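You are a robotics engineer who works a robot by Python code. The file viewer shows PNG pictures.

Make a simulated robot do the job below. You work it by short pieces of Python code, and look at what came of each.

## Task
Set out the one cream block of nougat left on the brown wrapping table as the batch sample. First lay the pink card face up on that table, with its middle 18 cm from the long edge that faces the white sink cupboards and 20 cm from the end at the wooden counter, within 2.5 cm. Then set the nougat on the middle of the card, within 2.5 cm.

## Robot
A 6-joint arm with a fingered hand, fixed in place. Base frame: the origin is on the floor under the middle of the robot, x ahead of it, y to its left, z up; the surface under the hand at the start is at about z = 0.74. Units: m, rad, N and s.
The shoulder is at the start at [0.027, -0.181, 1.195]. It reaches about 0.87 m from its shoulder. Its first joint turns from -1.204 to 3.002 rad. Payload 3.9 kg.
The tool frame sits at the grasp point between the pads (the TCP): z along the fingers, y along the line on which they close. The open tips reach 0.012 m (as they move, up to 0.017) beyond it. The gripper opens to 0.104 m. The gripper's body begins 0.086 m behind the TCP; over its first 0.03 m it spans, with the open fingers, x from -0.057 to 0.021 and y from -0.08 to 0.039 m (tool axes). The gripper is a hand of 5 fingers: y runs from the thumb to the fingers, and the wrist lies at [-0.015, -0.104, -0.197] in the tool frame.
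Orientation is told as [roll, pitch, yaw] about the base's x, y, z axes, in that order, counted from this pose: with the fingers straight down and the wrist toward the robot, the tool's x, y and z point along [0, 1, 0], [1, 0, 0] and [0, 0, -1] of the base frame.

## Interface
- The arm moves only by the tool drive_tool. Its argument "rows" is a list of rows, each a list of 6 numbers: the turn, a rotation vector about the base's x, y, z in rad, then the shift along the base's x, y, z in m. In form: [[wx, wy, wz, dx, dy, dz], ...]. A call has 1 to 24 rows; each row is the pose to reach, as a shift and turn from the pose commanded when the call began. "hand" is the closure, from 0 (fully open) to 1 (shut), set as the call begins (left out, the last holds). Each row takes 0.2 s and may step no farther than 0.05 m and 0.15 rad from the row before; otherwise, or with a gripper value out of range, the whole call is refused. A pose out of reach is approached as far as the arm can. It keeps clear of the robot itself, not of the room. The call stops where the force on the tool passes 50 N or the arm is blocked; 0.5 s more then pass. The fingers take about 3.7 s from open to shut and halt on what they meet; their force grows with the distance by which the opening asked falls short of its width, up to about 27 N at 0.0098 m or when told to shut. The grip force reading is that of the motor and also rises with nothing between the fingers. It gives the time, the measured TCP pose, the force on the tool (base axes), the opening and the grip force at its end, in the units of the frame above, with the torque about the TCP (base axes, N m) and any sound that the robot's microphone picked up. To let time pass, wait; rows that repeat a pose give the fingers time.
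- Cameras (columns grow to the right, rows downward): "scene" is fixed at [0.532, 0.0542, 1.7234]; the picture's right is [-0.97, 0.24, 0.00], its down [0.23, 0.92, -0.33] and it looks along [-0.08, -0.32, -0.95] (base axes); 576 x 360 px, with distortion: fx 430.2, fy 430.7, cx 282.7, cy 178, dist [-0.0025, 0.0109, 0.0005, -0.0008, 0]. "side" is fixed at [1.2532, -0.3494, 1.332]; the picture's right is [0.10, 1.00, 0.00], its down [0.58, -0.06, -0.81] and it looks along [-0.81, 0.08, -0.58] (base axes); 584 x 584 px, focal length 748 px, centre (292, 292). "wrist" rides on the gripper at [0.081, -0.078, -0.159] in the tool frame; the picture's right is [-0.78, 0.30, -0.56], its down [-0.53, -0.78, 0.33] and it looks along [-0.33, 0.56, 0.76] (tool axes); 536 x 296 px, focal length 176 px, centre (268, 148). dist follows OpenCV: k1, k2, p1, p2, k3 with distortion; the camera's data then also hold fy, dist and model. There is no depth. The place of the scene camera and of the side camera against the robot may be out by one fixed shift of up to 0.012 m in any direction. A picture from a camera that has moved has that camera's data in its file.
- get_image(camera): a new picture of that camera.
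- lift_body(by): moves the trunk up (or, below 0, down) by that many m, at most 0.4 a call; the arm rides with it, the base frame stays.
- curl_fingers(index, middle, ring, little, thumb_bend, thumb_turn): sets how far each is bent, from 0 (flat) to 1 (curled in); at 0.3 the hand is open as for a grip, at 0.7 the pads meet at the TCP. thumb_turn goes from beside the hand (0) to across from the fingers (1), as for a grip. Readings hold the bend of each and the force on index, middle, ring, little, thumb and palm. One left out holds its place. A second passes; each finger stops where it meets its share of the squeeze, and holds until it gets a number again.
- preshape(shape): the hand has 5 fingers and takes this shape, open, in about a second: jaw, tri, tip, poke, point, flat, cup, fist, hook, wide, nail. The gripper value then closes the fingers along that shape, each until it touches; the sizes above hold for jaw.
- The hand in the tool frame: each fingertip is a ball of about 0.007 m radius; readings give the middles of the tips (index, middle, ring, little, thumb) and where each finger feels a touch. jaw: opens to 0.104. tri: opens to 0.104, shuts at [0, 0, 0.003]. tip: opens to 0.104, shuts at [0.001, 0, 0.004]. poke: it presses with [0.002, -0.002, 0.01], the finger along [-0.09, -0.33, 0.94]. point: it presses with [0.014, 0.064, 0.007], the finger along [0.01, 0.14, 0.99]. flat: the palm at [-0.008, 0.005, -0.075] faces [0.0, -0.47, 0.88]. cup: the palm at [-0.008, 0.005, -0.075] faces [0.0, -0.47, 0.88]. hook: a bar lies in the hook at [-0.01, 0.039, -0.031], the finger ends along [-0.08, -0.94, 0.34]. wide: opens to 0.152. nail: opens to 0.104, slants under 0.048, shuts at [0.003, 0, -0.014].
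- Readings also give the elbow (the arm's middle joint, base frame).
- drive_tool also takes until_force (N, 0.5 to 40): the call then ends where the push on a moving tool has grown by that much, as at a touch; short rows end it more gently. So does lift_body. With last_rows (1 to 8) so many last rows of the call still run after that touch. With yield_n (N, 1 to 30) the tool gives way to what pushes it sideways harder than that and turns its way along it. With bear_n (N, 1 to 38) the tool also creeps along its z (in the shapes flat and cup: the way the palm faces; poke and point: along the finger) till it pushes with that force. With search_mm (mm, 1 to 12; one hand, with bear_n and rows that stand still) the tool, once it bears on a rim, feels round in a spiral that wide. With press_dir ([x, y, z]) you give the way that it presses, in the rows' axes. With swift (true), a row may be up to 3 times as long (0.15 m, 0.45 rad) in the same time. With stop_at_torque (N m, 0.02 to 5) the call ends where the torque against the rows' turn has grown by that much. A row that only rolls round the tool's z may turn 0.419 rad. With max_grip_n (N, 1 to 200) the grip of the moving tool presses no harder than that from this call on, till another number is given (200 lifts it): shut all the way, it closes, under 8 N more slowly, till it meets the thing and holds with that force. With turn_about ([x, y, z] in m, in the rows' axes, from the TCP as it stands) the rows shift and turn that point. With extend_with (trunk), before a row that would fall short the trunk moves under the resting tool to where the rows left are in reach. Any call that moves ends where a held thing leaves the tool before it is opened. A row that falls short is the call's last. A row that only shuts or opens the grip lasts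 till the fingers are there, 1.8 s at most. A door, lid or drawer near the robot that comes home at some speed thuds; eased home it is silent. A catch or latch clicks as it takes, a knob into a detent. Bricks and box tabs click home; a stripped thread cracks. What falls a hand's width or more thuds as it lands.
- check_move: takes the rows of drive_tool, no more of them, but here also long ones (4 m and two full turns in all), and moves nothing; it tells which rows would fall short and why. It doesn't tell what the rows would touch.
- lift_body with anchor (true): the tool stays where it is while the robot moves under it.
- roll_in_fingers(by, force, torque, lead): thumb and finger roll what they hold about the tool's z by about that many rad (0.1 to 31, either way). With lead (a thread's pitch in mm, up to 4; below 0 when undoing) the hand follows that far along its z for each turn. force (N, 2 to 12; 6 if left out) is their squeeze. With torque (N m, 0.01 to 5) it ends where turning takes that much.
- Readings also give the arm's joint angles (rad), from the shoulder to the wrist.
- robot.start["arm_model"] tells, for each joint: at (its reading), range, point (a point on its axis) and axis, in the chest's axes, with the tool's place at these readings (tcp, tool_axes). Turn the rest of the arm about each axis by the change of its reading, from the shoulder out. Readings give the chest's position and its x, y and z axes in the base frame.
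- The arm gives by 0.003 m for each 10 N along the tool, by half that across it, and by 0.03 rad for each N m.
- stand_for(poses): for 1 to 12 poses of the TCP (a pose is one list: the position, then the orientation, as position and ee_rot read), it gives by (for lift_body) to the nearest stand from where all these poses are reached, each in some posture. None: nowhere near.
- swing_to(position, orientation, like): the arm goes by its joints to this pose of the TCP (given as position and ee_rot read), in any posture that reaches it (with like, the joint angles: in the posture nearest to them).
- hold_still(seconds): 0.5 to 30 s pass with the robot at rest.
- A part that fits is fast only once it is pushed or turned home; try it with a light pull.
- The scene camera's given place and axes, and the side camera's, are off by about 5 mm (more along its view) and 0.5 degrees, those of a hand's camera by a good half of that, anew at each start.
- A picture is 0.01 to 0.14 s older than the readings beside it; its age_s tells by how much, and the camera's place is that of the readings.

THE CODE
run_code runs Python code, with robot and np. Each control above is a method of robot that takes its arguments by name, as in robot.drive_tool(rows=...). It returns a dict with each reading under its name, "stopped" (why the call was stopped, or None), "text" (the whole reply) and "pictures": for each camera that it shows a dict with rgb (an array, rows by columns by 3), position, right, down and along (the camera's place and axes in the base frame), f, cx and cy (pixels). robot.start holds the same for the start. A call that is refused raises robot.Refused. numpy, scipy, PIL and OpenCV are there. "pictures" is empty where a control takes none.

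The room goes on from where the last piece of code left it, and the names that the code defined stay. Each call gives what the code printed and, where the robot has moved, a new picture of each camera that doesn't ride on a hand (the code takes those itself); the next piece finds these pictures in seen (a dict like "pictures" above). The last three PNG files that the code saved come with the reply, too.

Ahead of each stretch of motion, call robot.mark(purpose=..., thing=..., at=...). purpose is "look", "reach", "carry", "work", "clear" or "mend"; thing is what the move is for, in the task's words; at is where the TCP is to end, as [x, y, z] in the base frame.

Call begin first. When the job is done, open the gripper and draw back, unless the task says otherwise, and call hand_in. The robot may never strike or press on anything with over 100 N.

Request:
begin()

```text
The code runs in /workdir/runs/start0.
t: 0.0
position: [0.4812, -0.3763, 0.9466]
ee_rot: [0.001, -0.001, 0.0]
ft_force: [0.0, -0.1, 0.0]
ft_torque: [-0.02, 0.01, 0.02]
width: 0.1041
gripper_force: 0.0
shape: jaw
bend: [0.3, 0.3, 0.3, 0.3, 0.3, 0.97]
finger forces: [0.0, 0.0, 0.0, 0.0, 0.1, 0.0]
fingertips: [[0.006, 0.0582, 0.003], [-0.0118, 0.0595, 0.0042], [-0.0277, 0.0593, 0.0005], [-0.0433, 0.0568, -0.0189], [-0.0002, -0.0588, 0.0022]]
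joint angles: [-0.445, 1.953, 0.0, 2.117, 0.824, -0.538, 1.236]
elbow: [0.1116, -0.487, 1.29]
trunk travel left (down, up): [-0.301, 0.156]
chest position: [-0.0122, -0.0057, 1.1966]
chest axes: [[0.9978, 0.0, -0.0659], [0.0002, 1.0, 0.0038], [0.0659, -0.0038, 0.9978]]
at 0 s; pictures: scene, side
```

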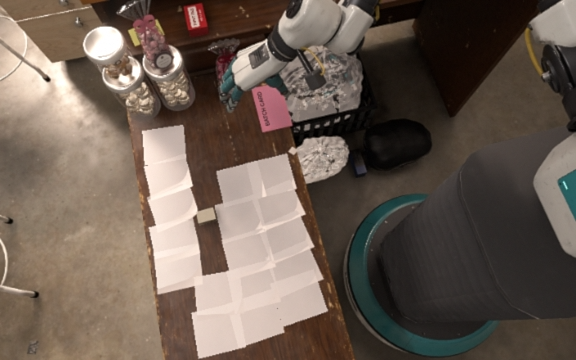

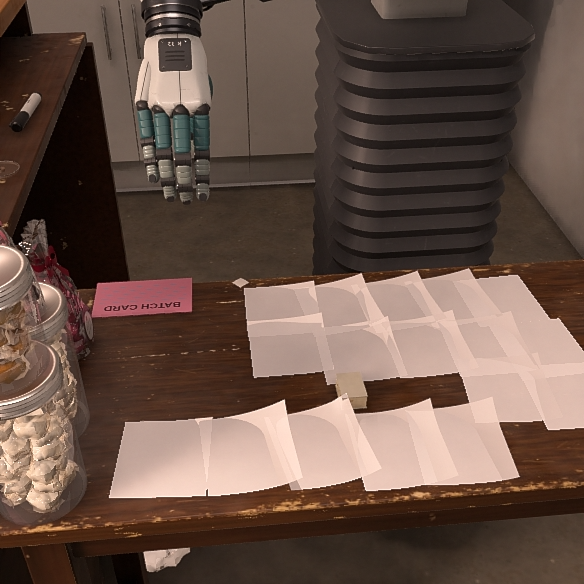

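```python
from PIL import Image
import cv2
print(robot.start.keys())
print(robot.start['arm_model'])
P={}
for c in ['scene','side','wrist']:
    r=robot.get_image(camera=c)
    p=r['pictures'][c]; P[c]=p
    print(c,{k:v for k,v in p.items() if k!='rgb'})
    im=Image.fromarray(np.asarray(p['rgb']).astype(np.uint8))
    s=3 if c!='side' else 2
    im.resize((im.width*s,im.height*s),Image.BICUBIC).save(f'{c}0.png')
```

```text
dict_keys(['stopped', 'text', 't', 'position', 'ee_rot', 'ft_force', 'ft_torque', 'width', 'gripper_force', 'shape', 'bend', 'finger forces', 'fingertips', 'joint angles', 'elbow', 'trunk travel left (down, up)', 'chest position', 'chest axes', 'pictures', 'arm_model'])
{'at': [-0.44454, 1.95337, 0.0, 2.11621, 0.8231, -0.53704, 1.23534], 'range': [[-1.15192, 2.96706], [-0.40143, 2.56563], [0.0, 0.0], [0.03491, 2.51327], [-2.86234, 2.86234], [-2.00713, 2.00713], [-3.00197, 3.00197]], 'point': [[0.0389, -0.1071, 0.0014], [0.0388, -0.1768, 0.0017], [0.0547, -0.2688, 0.0355], [0.1188, -0.4834, 0.1016], [0.2037, -0.4607, 0.0509], [0.3898, -0.382, -0.0229], [0.4257, -0.3823, -0.0646]], 'axis': [[-0.0002, -1.0, 0.0038], [-0.9032, 0.0018, 0.4293], [0.0, 0.0, 0.0], [0.3983, 0.3763, 0.8365], [0.6891, 0.4791, -0.5437], [0.7148, -0.3256, 0.619], [0.6532, -0.0053, -0.7571]], 'slides': [False, False, False, False, False, False, False], 'tcp': [0.5071, -0.3683, -0.2129], 'tool_axes': [[0.0006, 1.0, -0.0064], [0.9978, -0.0002, 0.066], [0.066, -0.0065, -0.9978]]}
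scene {'position': array([0.532 , 0.0542, 1.7234]), 'right': array([-0.9706,  0.2406,  0.    ]), 'down': array([ 0.2275,  0.9179, -0.325 ]), 'along': array([-0.0782, -0.3155, -0.9457]), 'f': 430.2, 'cx': 282.7, 'cy': 178.0, 'fy': 430.7, 'dist': array([-0.0025,  0.0109,  0.0005, -0.0008,  0.    ]), 'model': 'radial', 'age_s': 0.107}
side {'position': array([ 1.2532, -0.3494,  1.332 ]), 'right': array([0.0985, 0.9951, 0.    ]), 'down': array([ 0.5796, -0.0574, -0.8129]), 'along': array([-0.809 ,  0.0801, -0.5824]), 'f': 748.2, 'cx': 292.0, 'cy': 292.0, 'age_s': 0.127}
wrist {'position': array([ 0.403 , -0.2947,  1.1048]), 'right': array([ 0.2968, -0.7765,  0.5559]), 'down': array([-0.7774, -0.5344, -0.3316]), 'along': array([ 0.5547, -0.3337, -0.7622]), 'f': 175.8, 'cx': 268.0, 'cy': 148.0, 'age_s': 0.022}
at 0 s; pictures: scene0.png, side0.png, wrist0.png
```

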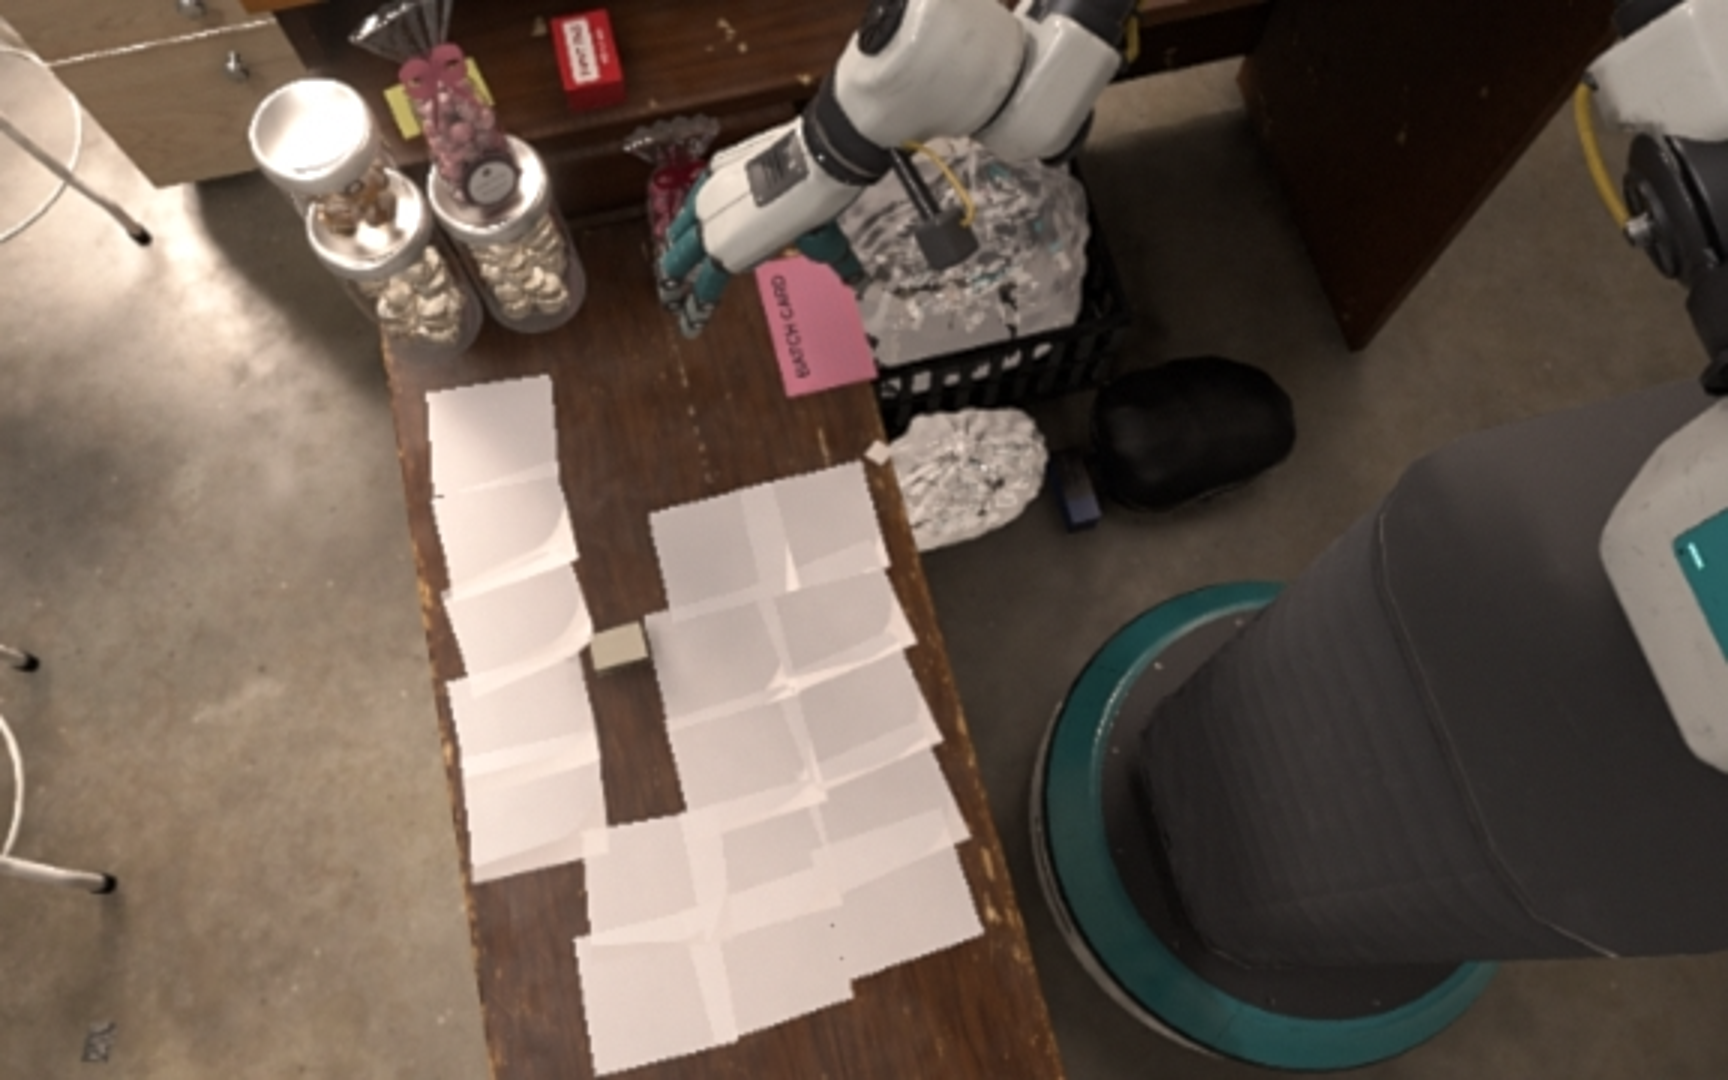

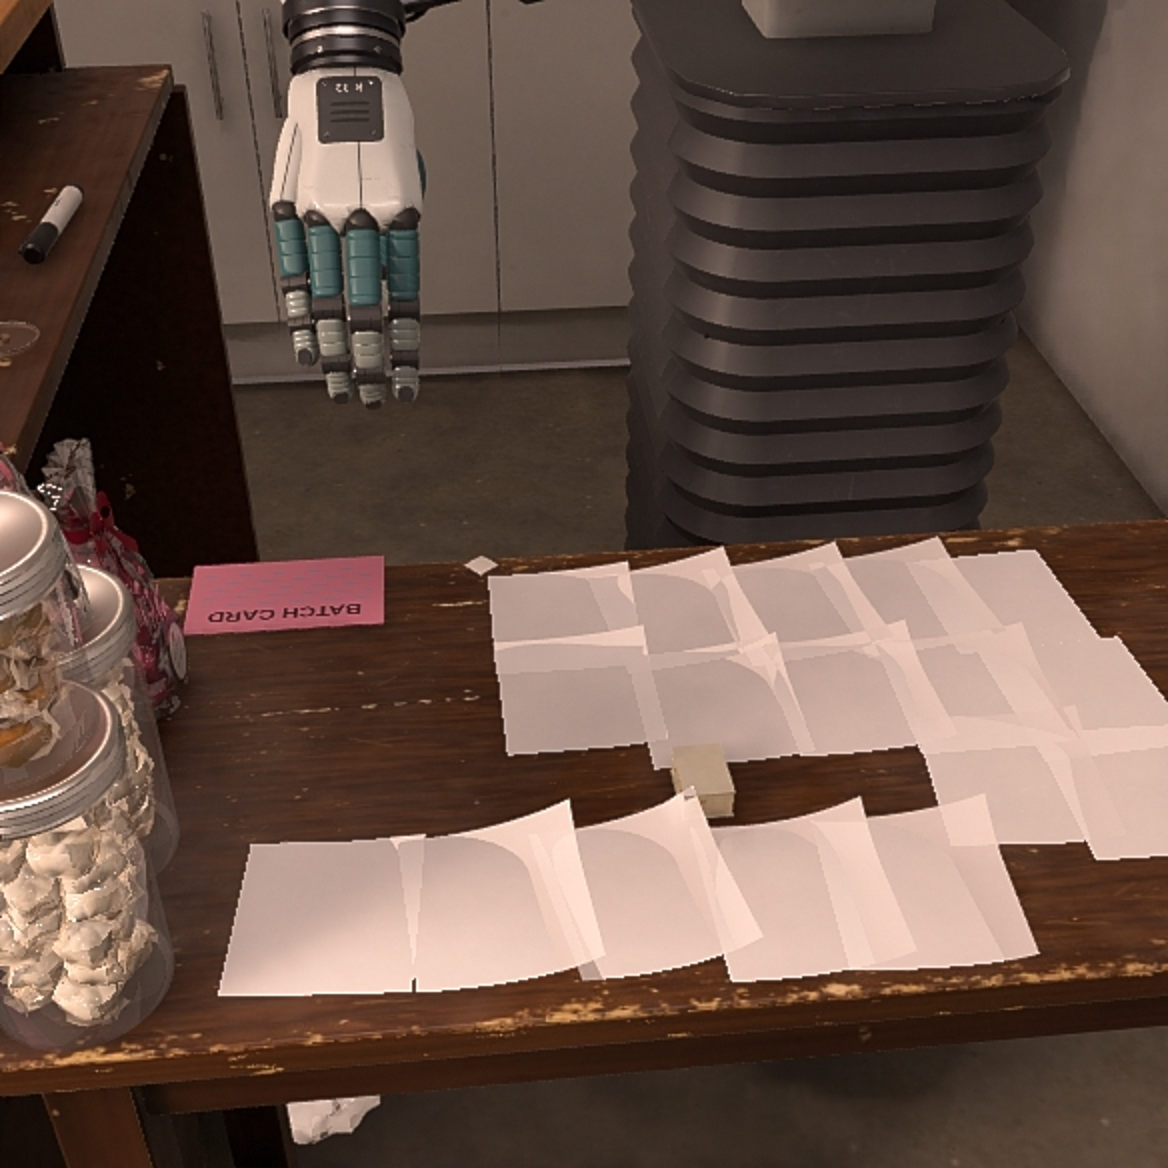

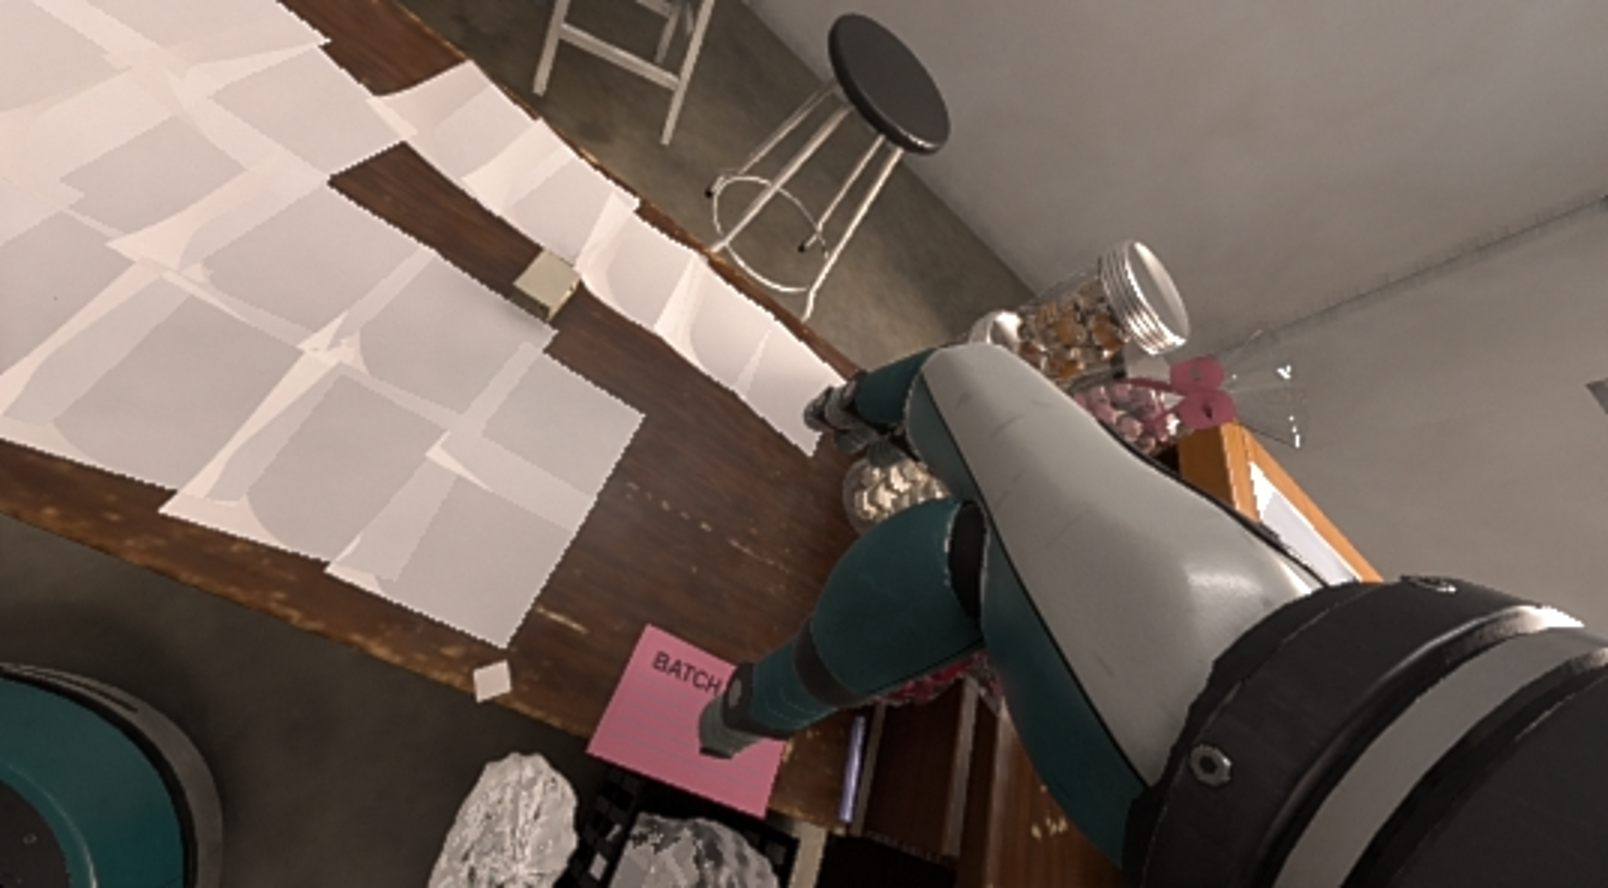

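```python
def ray(p,u,v):
    fy=p.get('fy',p['f'])
    if 'dist' in p:
        K=np.array([[p['f'],0,p['cx']],[0,fy,p['cy']],[0,0,1.]])
        x,y=cv2.undistortPoints(np.array([[[u,v]]],float),K,np.array(p['dist'])).ravel()
    else:
        x,y=(u-p['cx'])/p['f'],(v-p['cy'])/fy
    d=np.array(p['right'])*x+np.array(p['down'])*y+np.array(p['along'])
    return np.array(p['position']),d/np.linalg.norm(d)
def onz(p,u,v,z=0.74):
    o,d=ray(p,u,v); return o+d*(z-o[2])/d[2]
def proj(p,X):
    d=np.array(X)-p['position']; c=np.array([d@p['right'],d@p['down'],d@p['along']])
    fy=p.get('fy',p['f'])
    K=np.array([[p['f'],0,p['cx']],[0,fy,p['cy']],[0,0,1.]])
    return cv2.projectPoints(c[None],np.zeros(3),np.zeros(3),K,np.array(p.get('dist',np.zeros(5))))[0].ravel()
def tri(*obs):
    A=np.zeros((3,3));b=np.zeros(3);R=[]
    for p,u,v in obs:
        o,d=ray(p,u,v);M=np.eye(3)-np.outer(d,d);A+=M;b+=M@o;R.append((o,M))
    X=np.linalg.solve(A,b)
    return X,[round(float(np.linalg.norm(M@(X-o))),4) for o,M in R]
from PIL import ImageDraw
def crop(p,box,s,name,gam=1.0,step=10,marks=[]):
    a=np.asarray(p['rgb']).astype(float)/255
    im=Image.fromarray((255*np.clip(a,0,1)**gam).astype(np.uint8)).crop(box)
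    im=im.resize((im.width*s,im.height*s),Image.BICUBIC)
    d=ImageDraw.Draw(im)
    for u in range(-(-box[0]//step)*step,box[2],step):
        x=(u-box[0]+.5)*s; d.line([(x,0),(x,8)],fill='yellow'); d.text((x+2,8),str(u),fill='yellow')
    for v in range(-(-box[1]//step)*step,box[3],step):
        y=(v-box[1]+.5)*s; d.line([(0,y),(8,y)],fill='yellow'); d.text((10,y-5),str(v),fill='yellow')
    for X in marks:
        u,v=proj(p,X); x=(u-box[0]+.5)*s;y=(v-box[1]+.5)*s
        d.ellipse([x-3,y-3,x+3,y+3],outline='lime')
    im.save(name)
def avg(c,n=8):
    L=[robot.get_image(camera=c)['pictures'][c] for _ in range(n)]
    p=dict(L[-1]); p['rgb']=np.mean([np.asarray(l['rgb'],float) for l in L],0); return p
P={c:avg(c) for c in ['scene','side','wrist']}
crop(P['scene'],(110,30,330,180),7,'a.png',0.6)
crop(P['side'],(0,200,270,400),6,'b.png',0.6)
crop(P['wrist'],(140,170,350,296),7,'c.png',0.6)
```

```text
at 0 s; pictures: a.png, b.png, c.png
```

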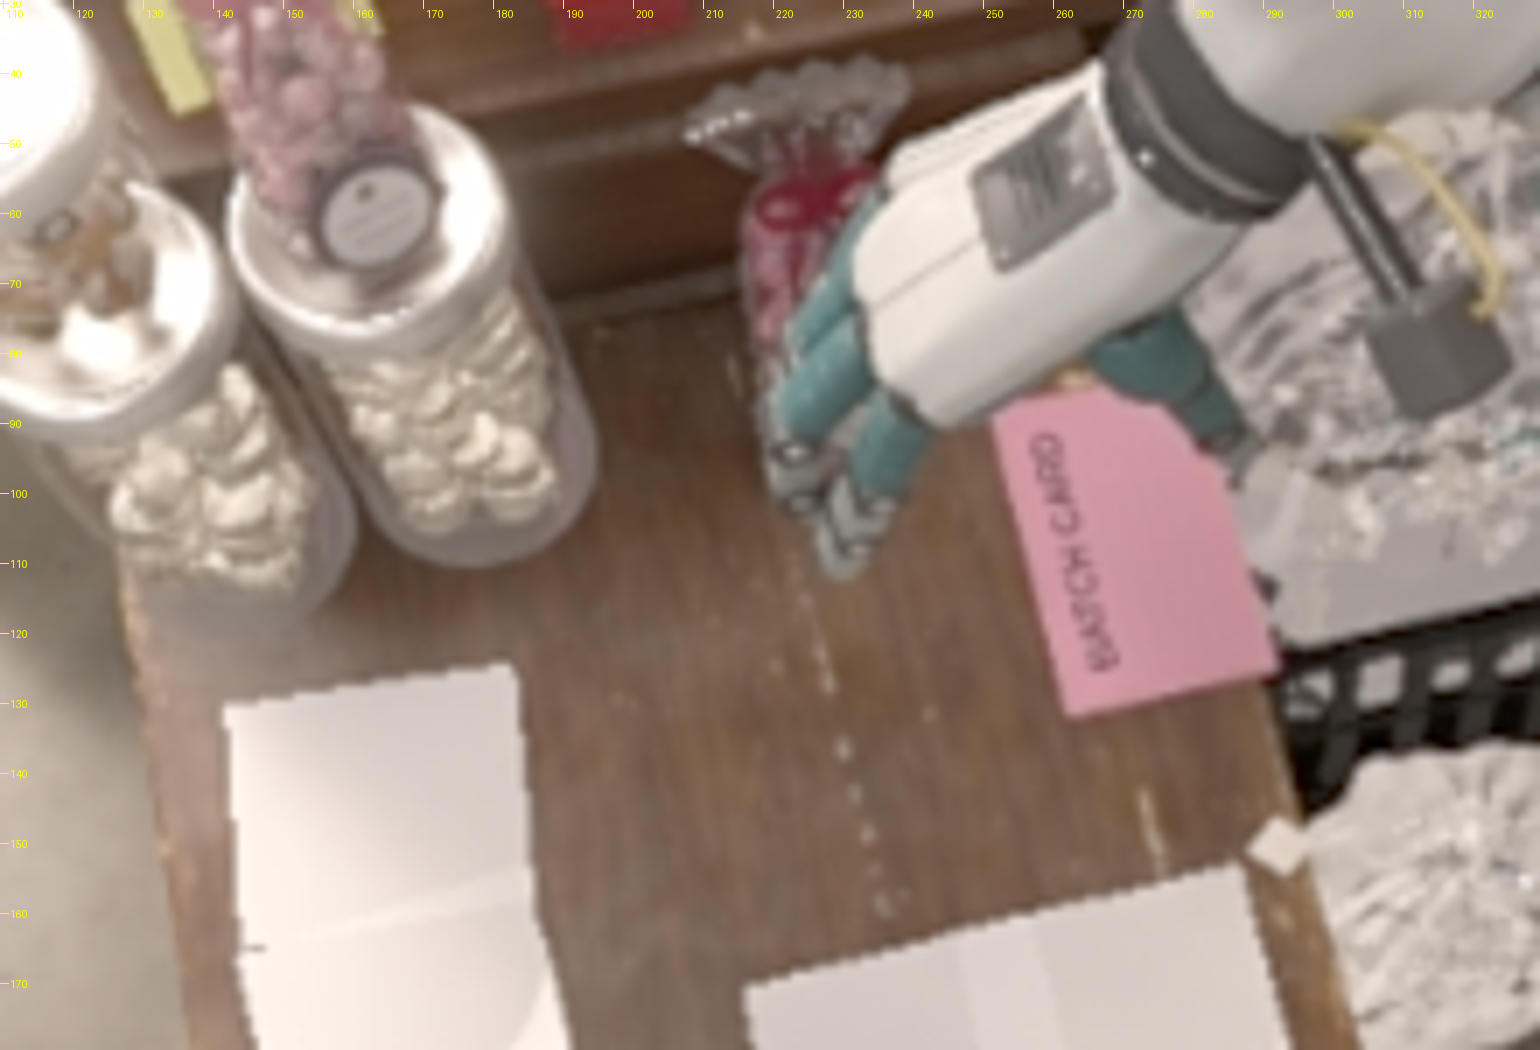

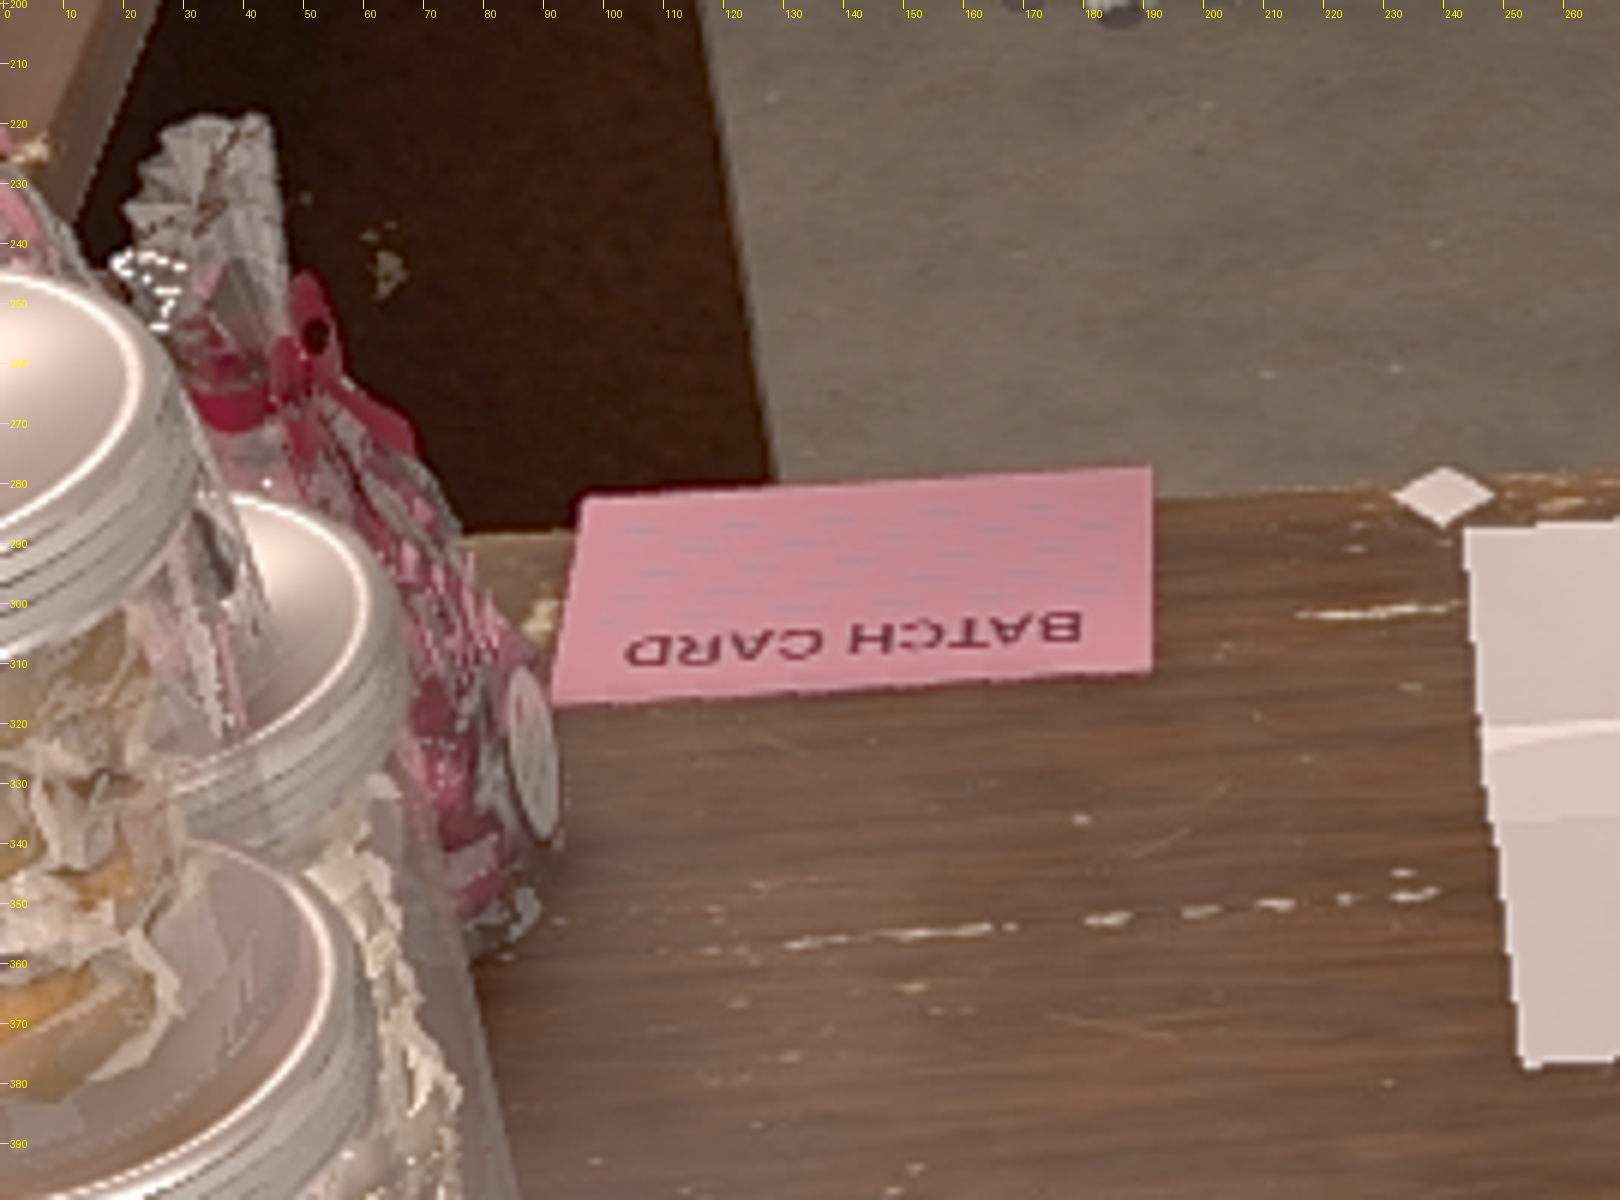

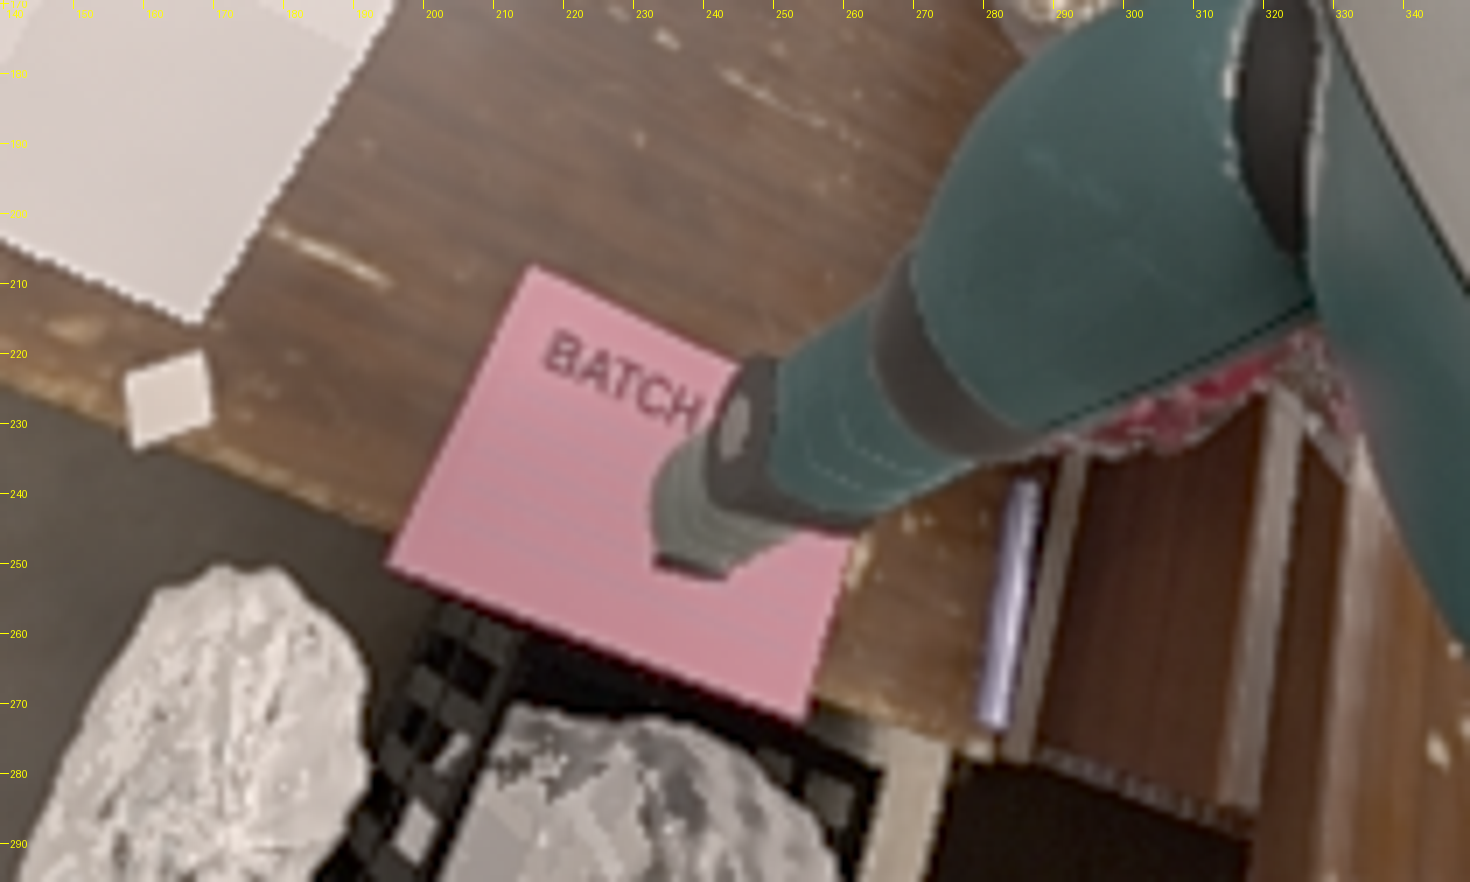

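```python
np.set_printoptions(precision=4,suppress=True)
S,D,W=P['scene'],P['side'],P['wrist']
def cs(x,y): return (S,110+x/7-.5,30+y/7-.5)
def cd(x,y): return (D,0+x/6-.5,200+y/6-.5)
def cw(x,y): return (W,140+x/7-.5,170+y/7-.5)
pts={'cardFL':[cs(1066,719),cd(1153,671),cw(532,263)],
'cardNL':[cs(1281,668),cd(1153,465),cw(385,566)],
'cardFR':[cs(990,408),cd(550,708)],
'cardNR':[cd(583,496),cw(805,722)],
'paperN':[cs(1243,862),cd(1464,528),cw(199,326)],
'paperF':[cs(744,986),cd(1523,1068)],
'scrap':[cs(1278,846),cd(1443,496),cw(169,398)]}
for k,o in pts.items():
    print(k,tri(*o),[onz(*a)[:2] for a in o])
print('near edge')
for a in [cs(1262,680),cs(1300,810),cs(1365,1050),(S,1065/3,1078/3),cd(470,535),cd(1160,497),cd(1600,472),(D,583,260),cw(0,385),cw(390,540),cw(820,700),cw(1000,762)]: print(onz(*a))
print('end')
for a in [cs(570,325),cs(740,287),cs(565,303),cs(740,265),cw(1000,760),cw(1065,460),cw(1030,760),cw(1090,460)]: print(onz(*a))
print('far edge')
for a in [cs(120,570),cs(190,1040),(S,492/3,1078/3),(D,0,535),(D,583,490)]: print(onz(*a))
print('paper left',onz(*cs(512,662)),onz(*cs(222,707)),onz(D,125,422),onz(D,109.5,497))
crop(S,(185,195,230,235),24,'a.png',1,5)
crop(D,(320,360,385,420),16,'b.png',1,5)
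crop(W,(160,72,205,117),24,'c.png',1,5)
```

```text
cardFL (array([ 0.4732, -0.398 ,  0.7481]), [0.0022, 0.0044, 0.0066]) [array([ 0.4724, -0.4043]), array([ 0.4612, -0.4032]), array([ 0.4749, -0.3934])]
cardNL (array([ 0.3951, -0.3984,  0.7486]), [0.0029, 0.0048, 0.0075]) [array([ 0.3926, -0.4053]), array([ 0.3812, -0.404 ]), array([ 0.3962, -0.3931])]
cardFR (array([ 0.4717, -0.5304,  0.7474]), [0.0001, 0.0001]) [array([ 0.4713, -0.5347]), array([ 0.4617, -0.5328])]
cardNR (array([ 0.3952, -0.527 ,  0.7458]), [0.0059, 0.0059]) [array([ 0.381 , -0.5347]), array([ 0.3962, -0.5237])]
paperN (array([ 0.4268, -0.3294,  0.7498]), [0.0024, 0.0039, 0.0058]) [array([ 0.4243, -0.3354]), array([ 0.4138, -0.3331]), array([ 0.4286, -0.3245])]
paperF (array([ 0.6035, -0.3301,  0.7452]), [0.0001, 0.0001]) [array([ 0.6039, -0.3321]), array([ 0.5976, -0.33  ])]
scrap (array([ 0.4121, -0.333 ,  0.7483]), [0.002, 0.0045, 0.0063]) [array([ 0.4108, -0.3384]), array([ 0.4005, -0.3373]), array([ 0.4124, -0.3273])]
near edge
[ 0.4004 -0.4023  0.74  ]
[ 0.3998 -0.3498  0.74  ]
[ 0.4005 -0.2575  0.74  ]
[0.3996 0.1553 0.74  ]
[ 0.3942 -0.5586  0.74  ]
[ 0.3945 -0.4022  0.74  ]
[ 0.3944 -0.3006  0.74  ]
[0.3933 0.1582 0.74  ]
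[ 0.4029 -0.2943  0.74  ]
[ 0.4016 -0.3913  0.74  ]
[ 0.4024 -0.5265  0.74  ]
[ 0.4039 -0.5953  0.74  ]
end
[ 0.6167 -0.6074  0.74  ]
[ 0.5516 -0.6083  0.74  ]
[ 0.6169 -0.6173  0.74  ]
[ 0.5497 -0.6177  0.74  ]
[ 0.4044 -0.5952  0.74  ]
[ 0.4925 -0.5958  0.74  ]
[ 0.4072 -0.6068  0.74  ]
[ 0.4963 -0.6067  0.74  ]
far edge
[ 0.7937 -0.5453  0.74  ]
[ 0.7931 -0.3586  0.74  ]
[0.7908 0.058  0.74  ]
[ 0.7921 -0.578   0.74  ]
[ 0.795  -0.0139  0.74  ]
paper left [ 0.6613 -0.4743  0.74  ] [ 0.7652 -0.4817  0.74  ] [ 0.6558 -0.4737  0.74  ] [ 0.7575 -0.4805  0.74  ]
at 0 s; pictures: a.png, b.png, c.png
```

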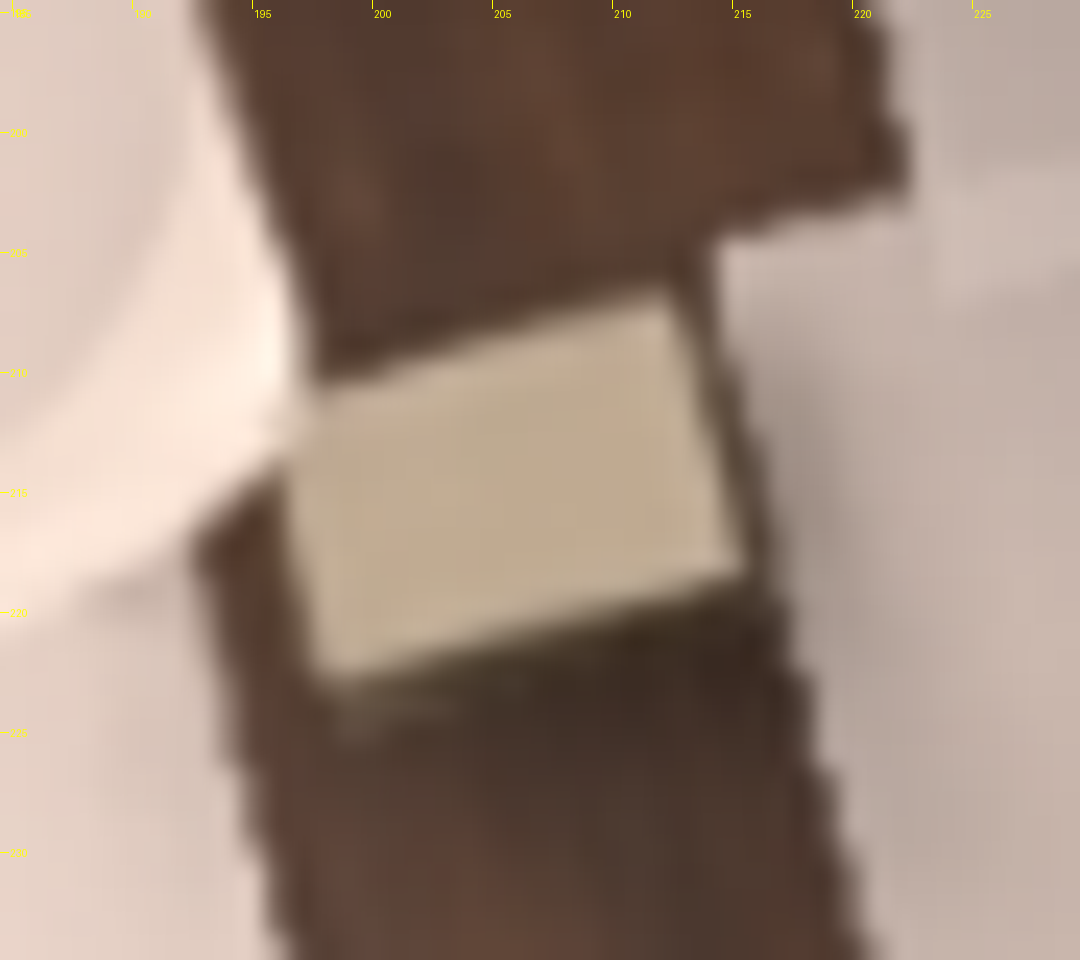

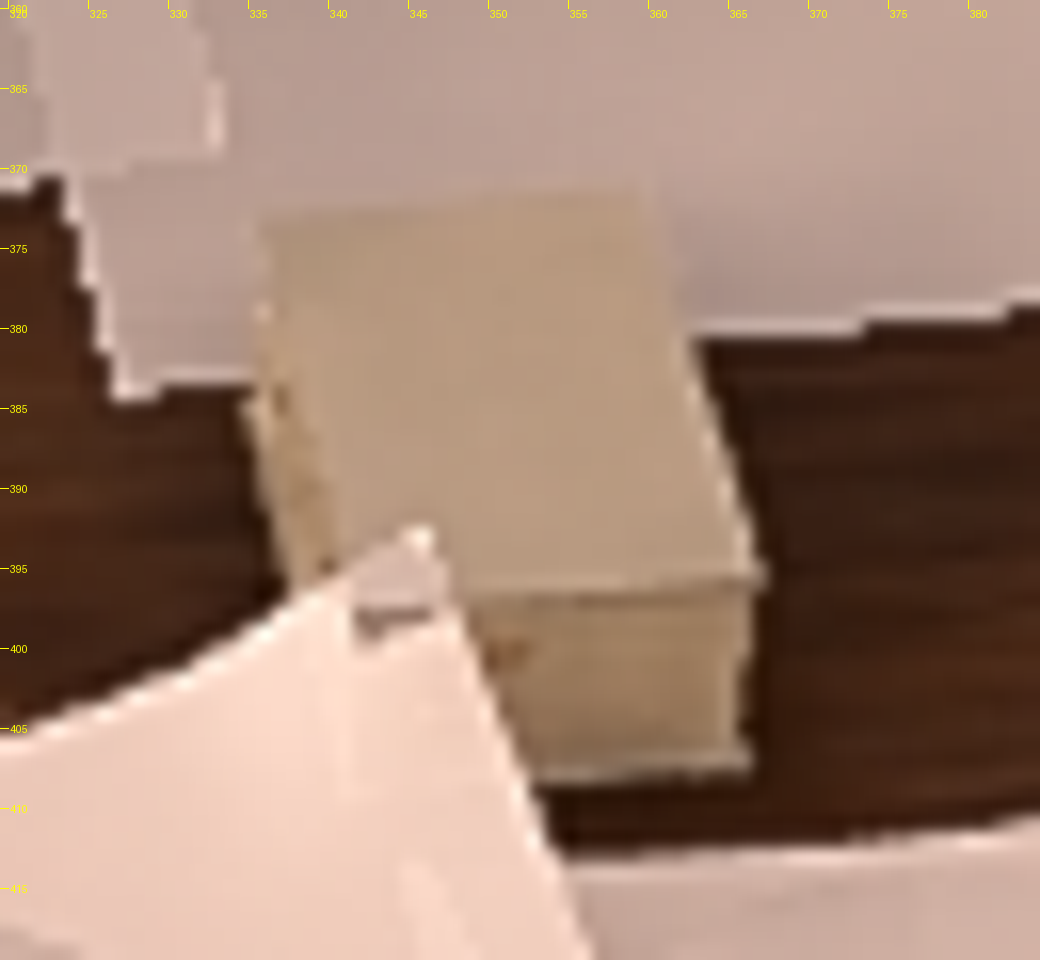

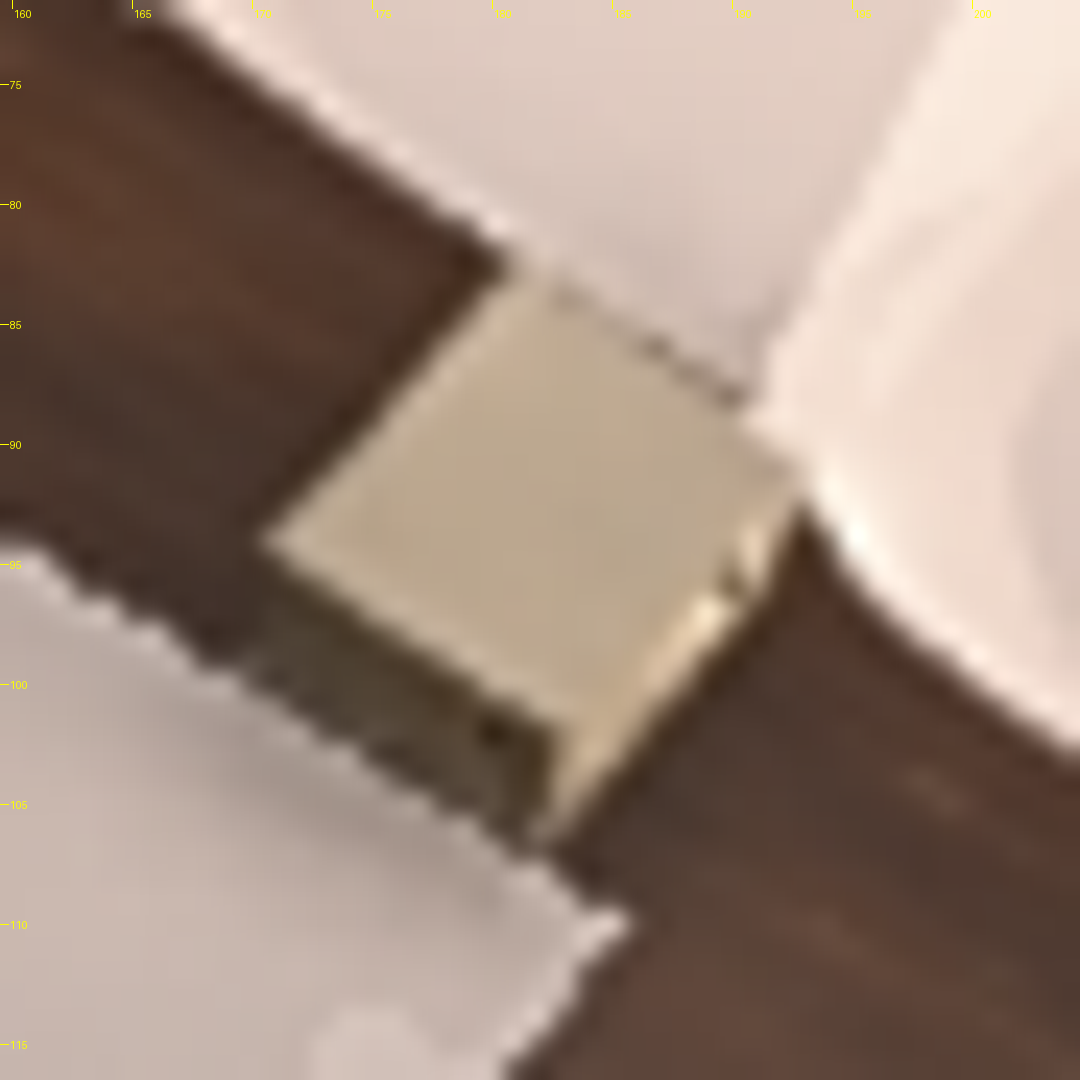

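```python
def ns(x,y): return (S,185+x/24-.5,195+y/24-.5)
def nd(x,y): return (D,320+x/16-.5,360+y/16-.5)
def nw(x,y): return (W,160+x/24-.5,72+y/24-.5)
pts={'NR':[ns(668,290),nd(258,215),nw(560,725)],
'NL':[ns(748,572),nd(642,188),nw(258,542)],
'FL':[ns(320,685),nd(768,582),nw(520,255)],
'FR':[nd(352,612),nw(800,468)],
'curl':[ns(315,420),nd(430,524),nw(742,412)],
'papercorner':[ns(718,240),nd(113,402),nw(632,918)]}
for k,o in pts.items():
    print(k,tri(*o),tri(*o[:2]),[onz(*a,0.762 if k!='papercorner' else .745)[:2] for a in o])
print('bottom FL',onz(*nd(752,768),.745),'bottom NR',onz(*nd(243,402),.745),onz(*nw(545,850),.745))
print('bag base',onz(*cd(540,915),.745),onz(*cd(510,955),.745))
print('bag top',tri(cs(800,90),cd(210,170)),'bow',tri(cs(790,205),cd(240,400)))
print('jar lid',tri(cs(370,215),cd(225,620)))
print('top jar',tri((S,103.5,43.5),(D,-12,268)))
for t in robot.start['fingertips']:
    X=np.array(robot.start['position'])+np.array([t[1],t[0],-t[2]]); print(X,proj(D,X),proj(S,X))
tips=[np.array(robot.start['position'])+np.array([t[1],t[0],-t[2]]) for t in robot.start['fingertips']]
crop(D,(130,140,230,220),10,'a.png',1,10,tips)
crop(S,(205,60,305,130),10,'b.png',1,10,tips)
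crop(W,(220,110,340,270),6,'c.png',1,10,tips)
```

```text
NR (array([ 0.6256, -0.2344,  0.7652]), [0.0027, 0.0034, 0.0057]) (array([ 0.6266, -0.2375,  0.7647]), [0.0003, 0.0003]) [array([ 0.627, -0.238]), array([ 0.6235, -0.2372]), array([ 0.6265, -0.2282])]
NL (array([ 0.6241, -0.2069,  0.764 ]), [0.0014, 0.0031, 0.0043]) (array([ 0.6245, -0.2092,  0.7627]), [0.0006, 0.0006]) [array([ 0.6248, -0.2088]), array([ 0.6233, -0.2096]), array([ 0.6251, -0.2021])]
FL (array([ 0.6651, -0.2056,  0.764 ]), [0.0019, 0.0028, 0.0044]) (array([ 0.666 , -0.2079,  0.7636]), [0.0005, 0.0005]) [array([ 0.6664, -0.2078]), array([ 0.6641, -0.2079]), array([ 0.6657, -0.2008])]
FR (array([ 0.6635, -0.2328,  0.7621]), [0.0039, 0.0039]) (array([ 0.6635, -0.2328,  0.7621]), [0.0039, 0.0039]) [array([ 0.6642, -0.2367]), array([ 0.6642, -0.2288])]
curl (array([ 0.6611, -0.2287,  0.7686]), [0.0027, 0.0028, 0.0051]) (array([ 0.6616, -0.2315,  0.7675]), [0.0003, 0.0003]) [array([ 0.6623, -0.2335]), array([ 0.6561, -0.2301]), array([ 0.6656, -0.2222])]
papercorner (array([ 0.6233, -0.2445,  0.7466]), [0.002, 0.0031, 0.0046]) (array([ 0.623 , -0.2471,  0.7445]), [0.0, 0.0]) [array([ 0.623 , -0.2469]), array([ 0.6235, -0.2472]), array([ 0.6246, -0.2396])]
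bottom FL [ 0.6647 -0.2082  0.745 ] bottom NR [ 0.6244 -0.2379  0.745 ] [ 0.6256 -0.2307  0.745 ]
bag base [ 0.5379 -0.5251  0.745 ] [ 0.5498 -0.5296  0.745 ]
bag top (array([ 0.5155, -0.5621,  0.9083]), [0.0, 0.0]) bow (array([ 0.5262, -0.5596,  0.8614]), [0.0049, 0.0049])
jar lid (array([ 0.6566, -0.5397,  0.911 ]), [0.0058, 0.0058])
top jar (array([ 0.7475, -0.5384,  1.0087]), [0.0015, 0.0015])
[ 0.5394 -0.3703  0.9436] [207.0042 201.7037] [228.683  111.4726]
[ 0.5407 -0.3881  0.9424] [190.3736 204.0749] [226.3727 104.2967]
[ 0.5405 -0.404   0.9461] [175.0842 201.6387] [224.6924  96.6663]
[ 0.538  -0.4196  0.9655] [158.5161 184.8989] [223.145   84.8869]
[ 0.4224 -0.3765  0.9444] [201.1143 154.2559] [284.0305  96.3539]
at 0 s; pictures: a.png, b.png, c.png
```

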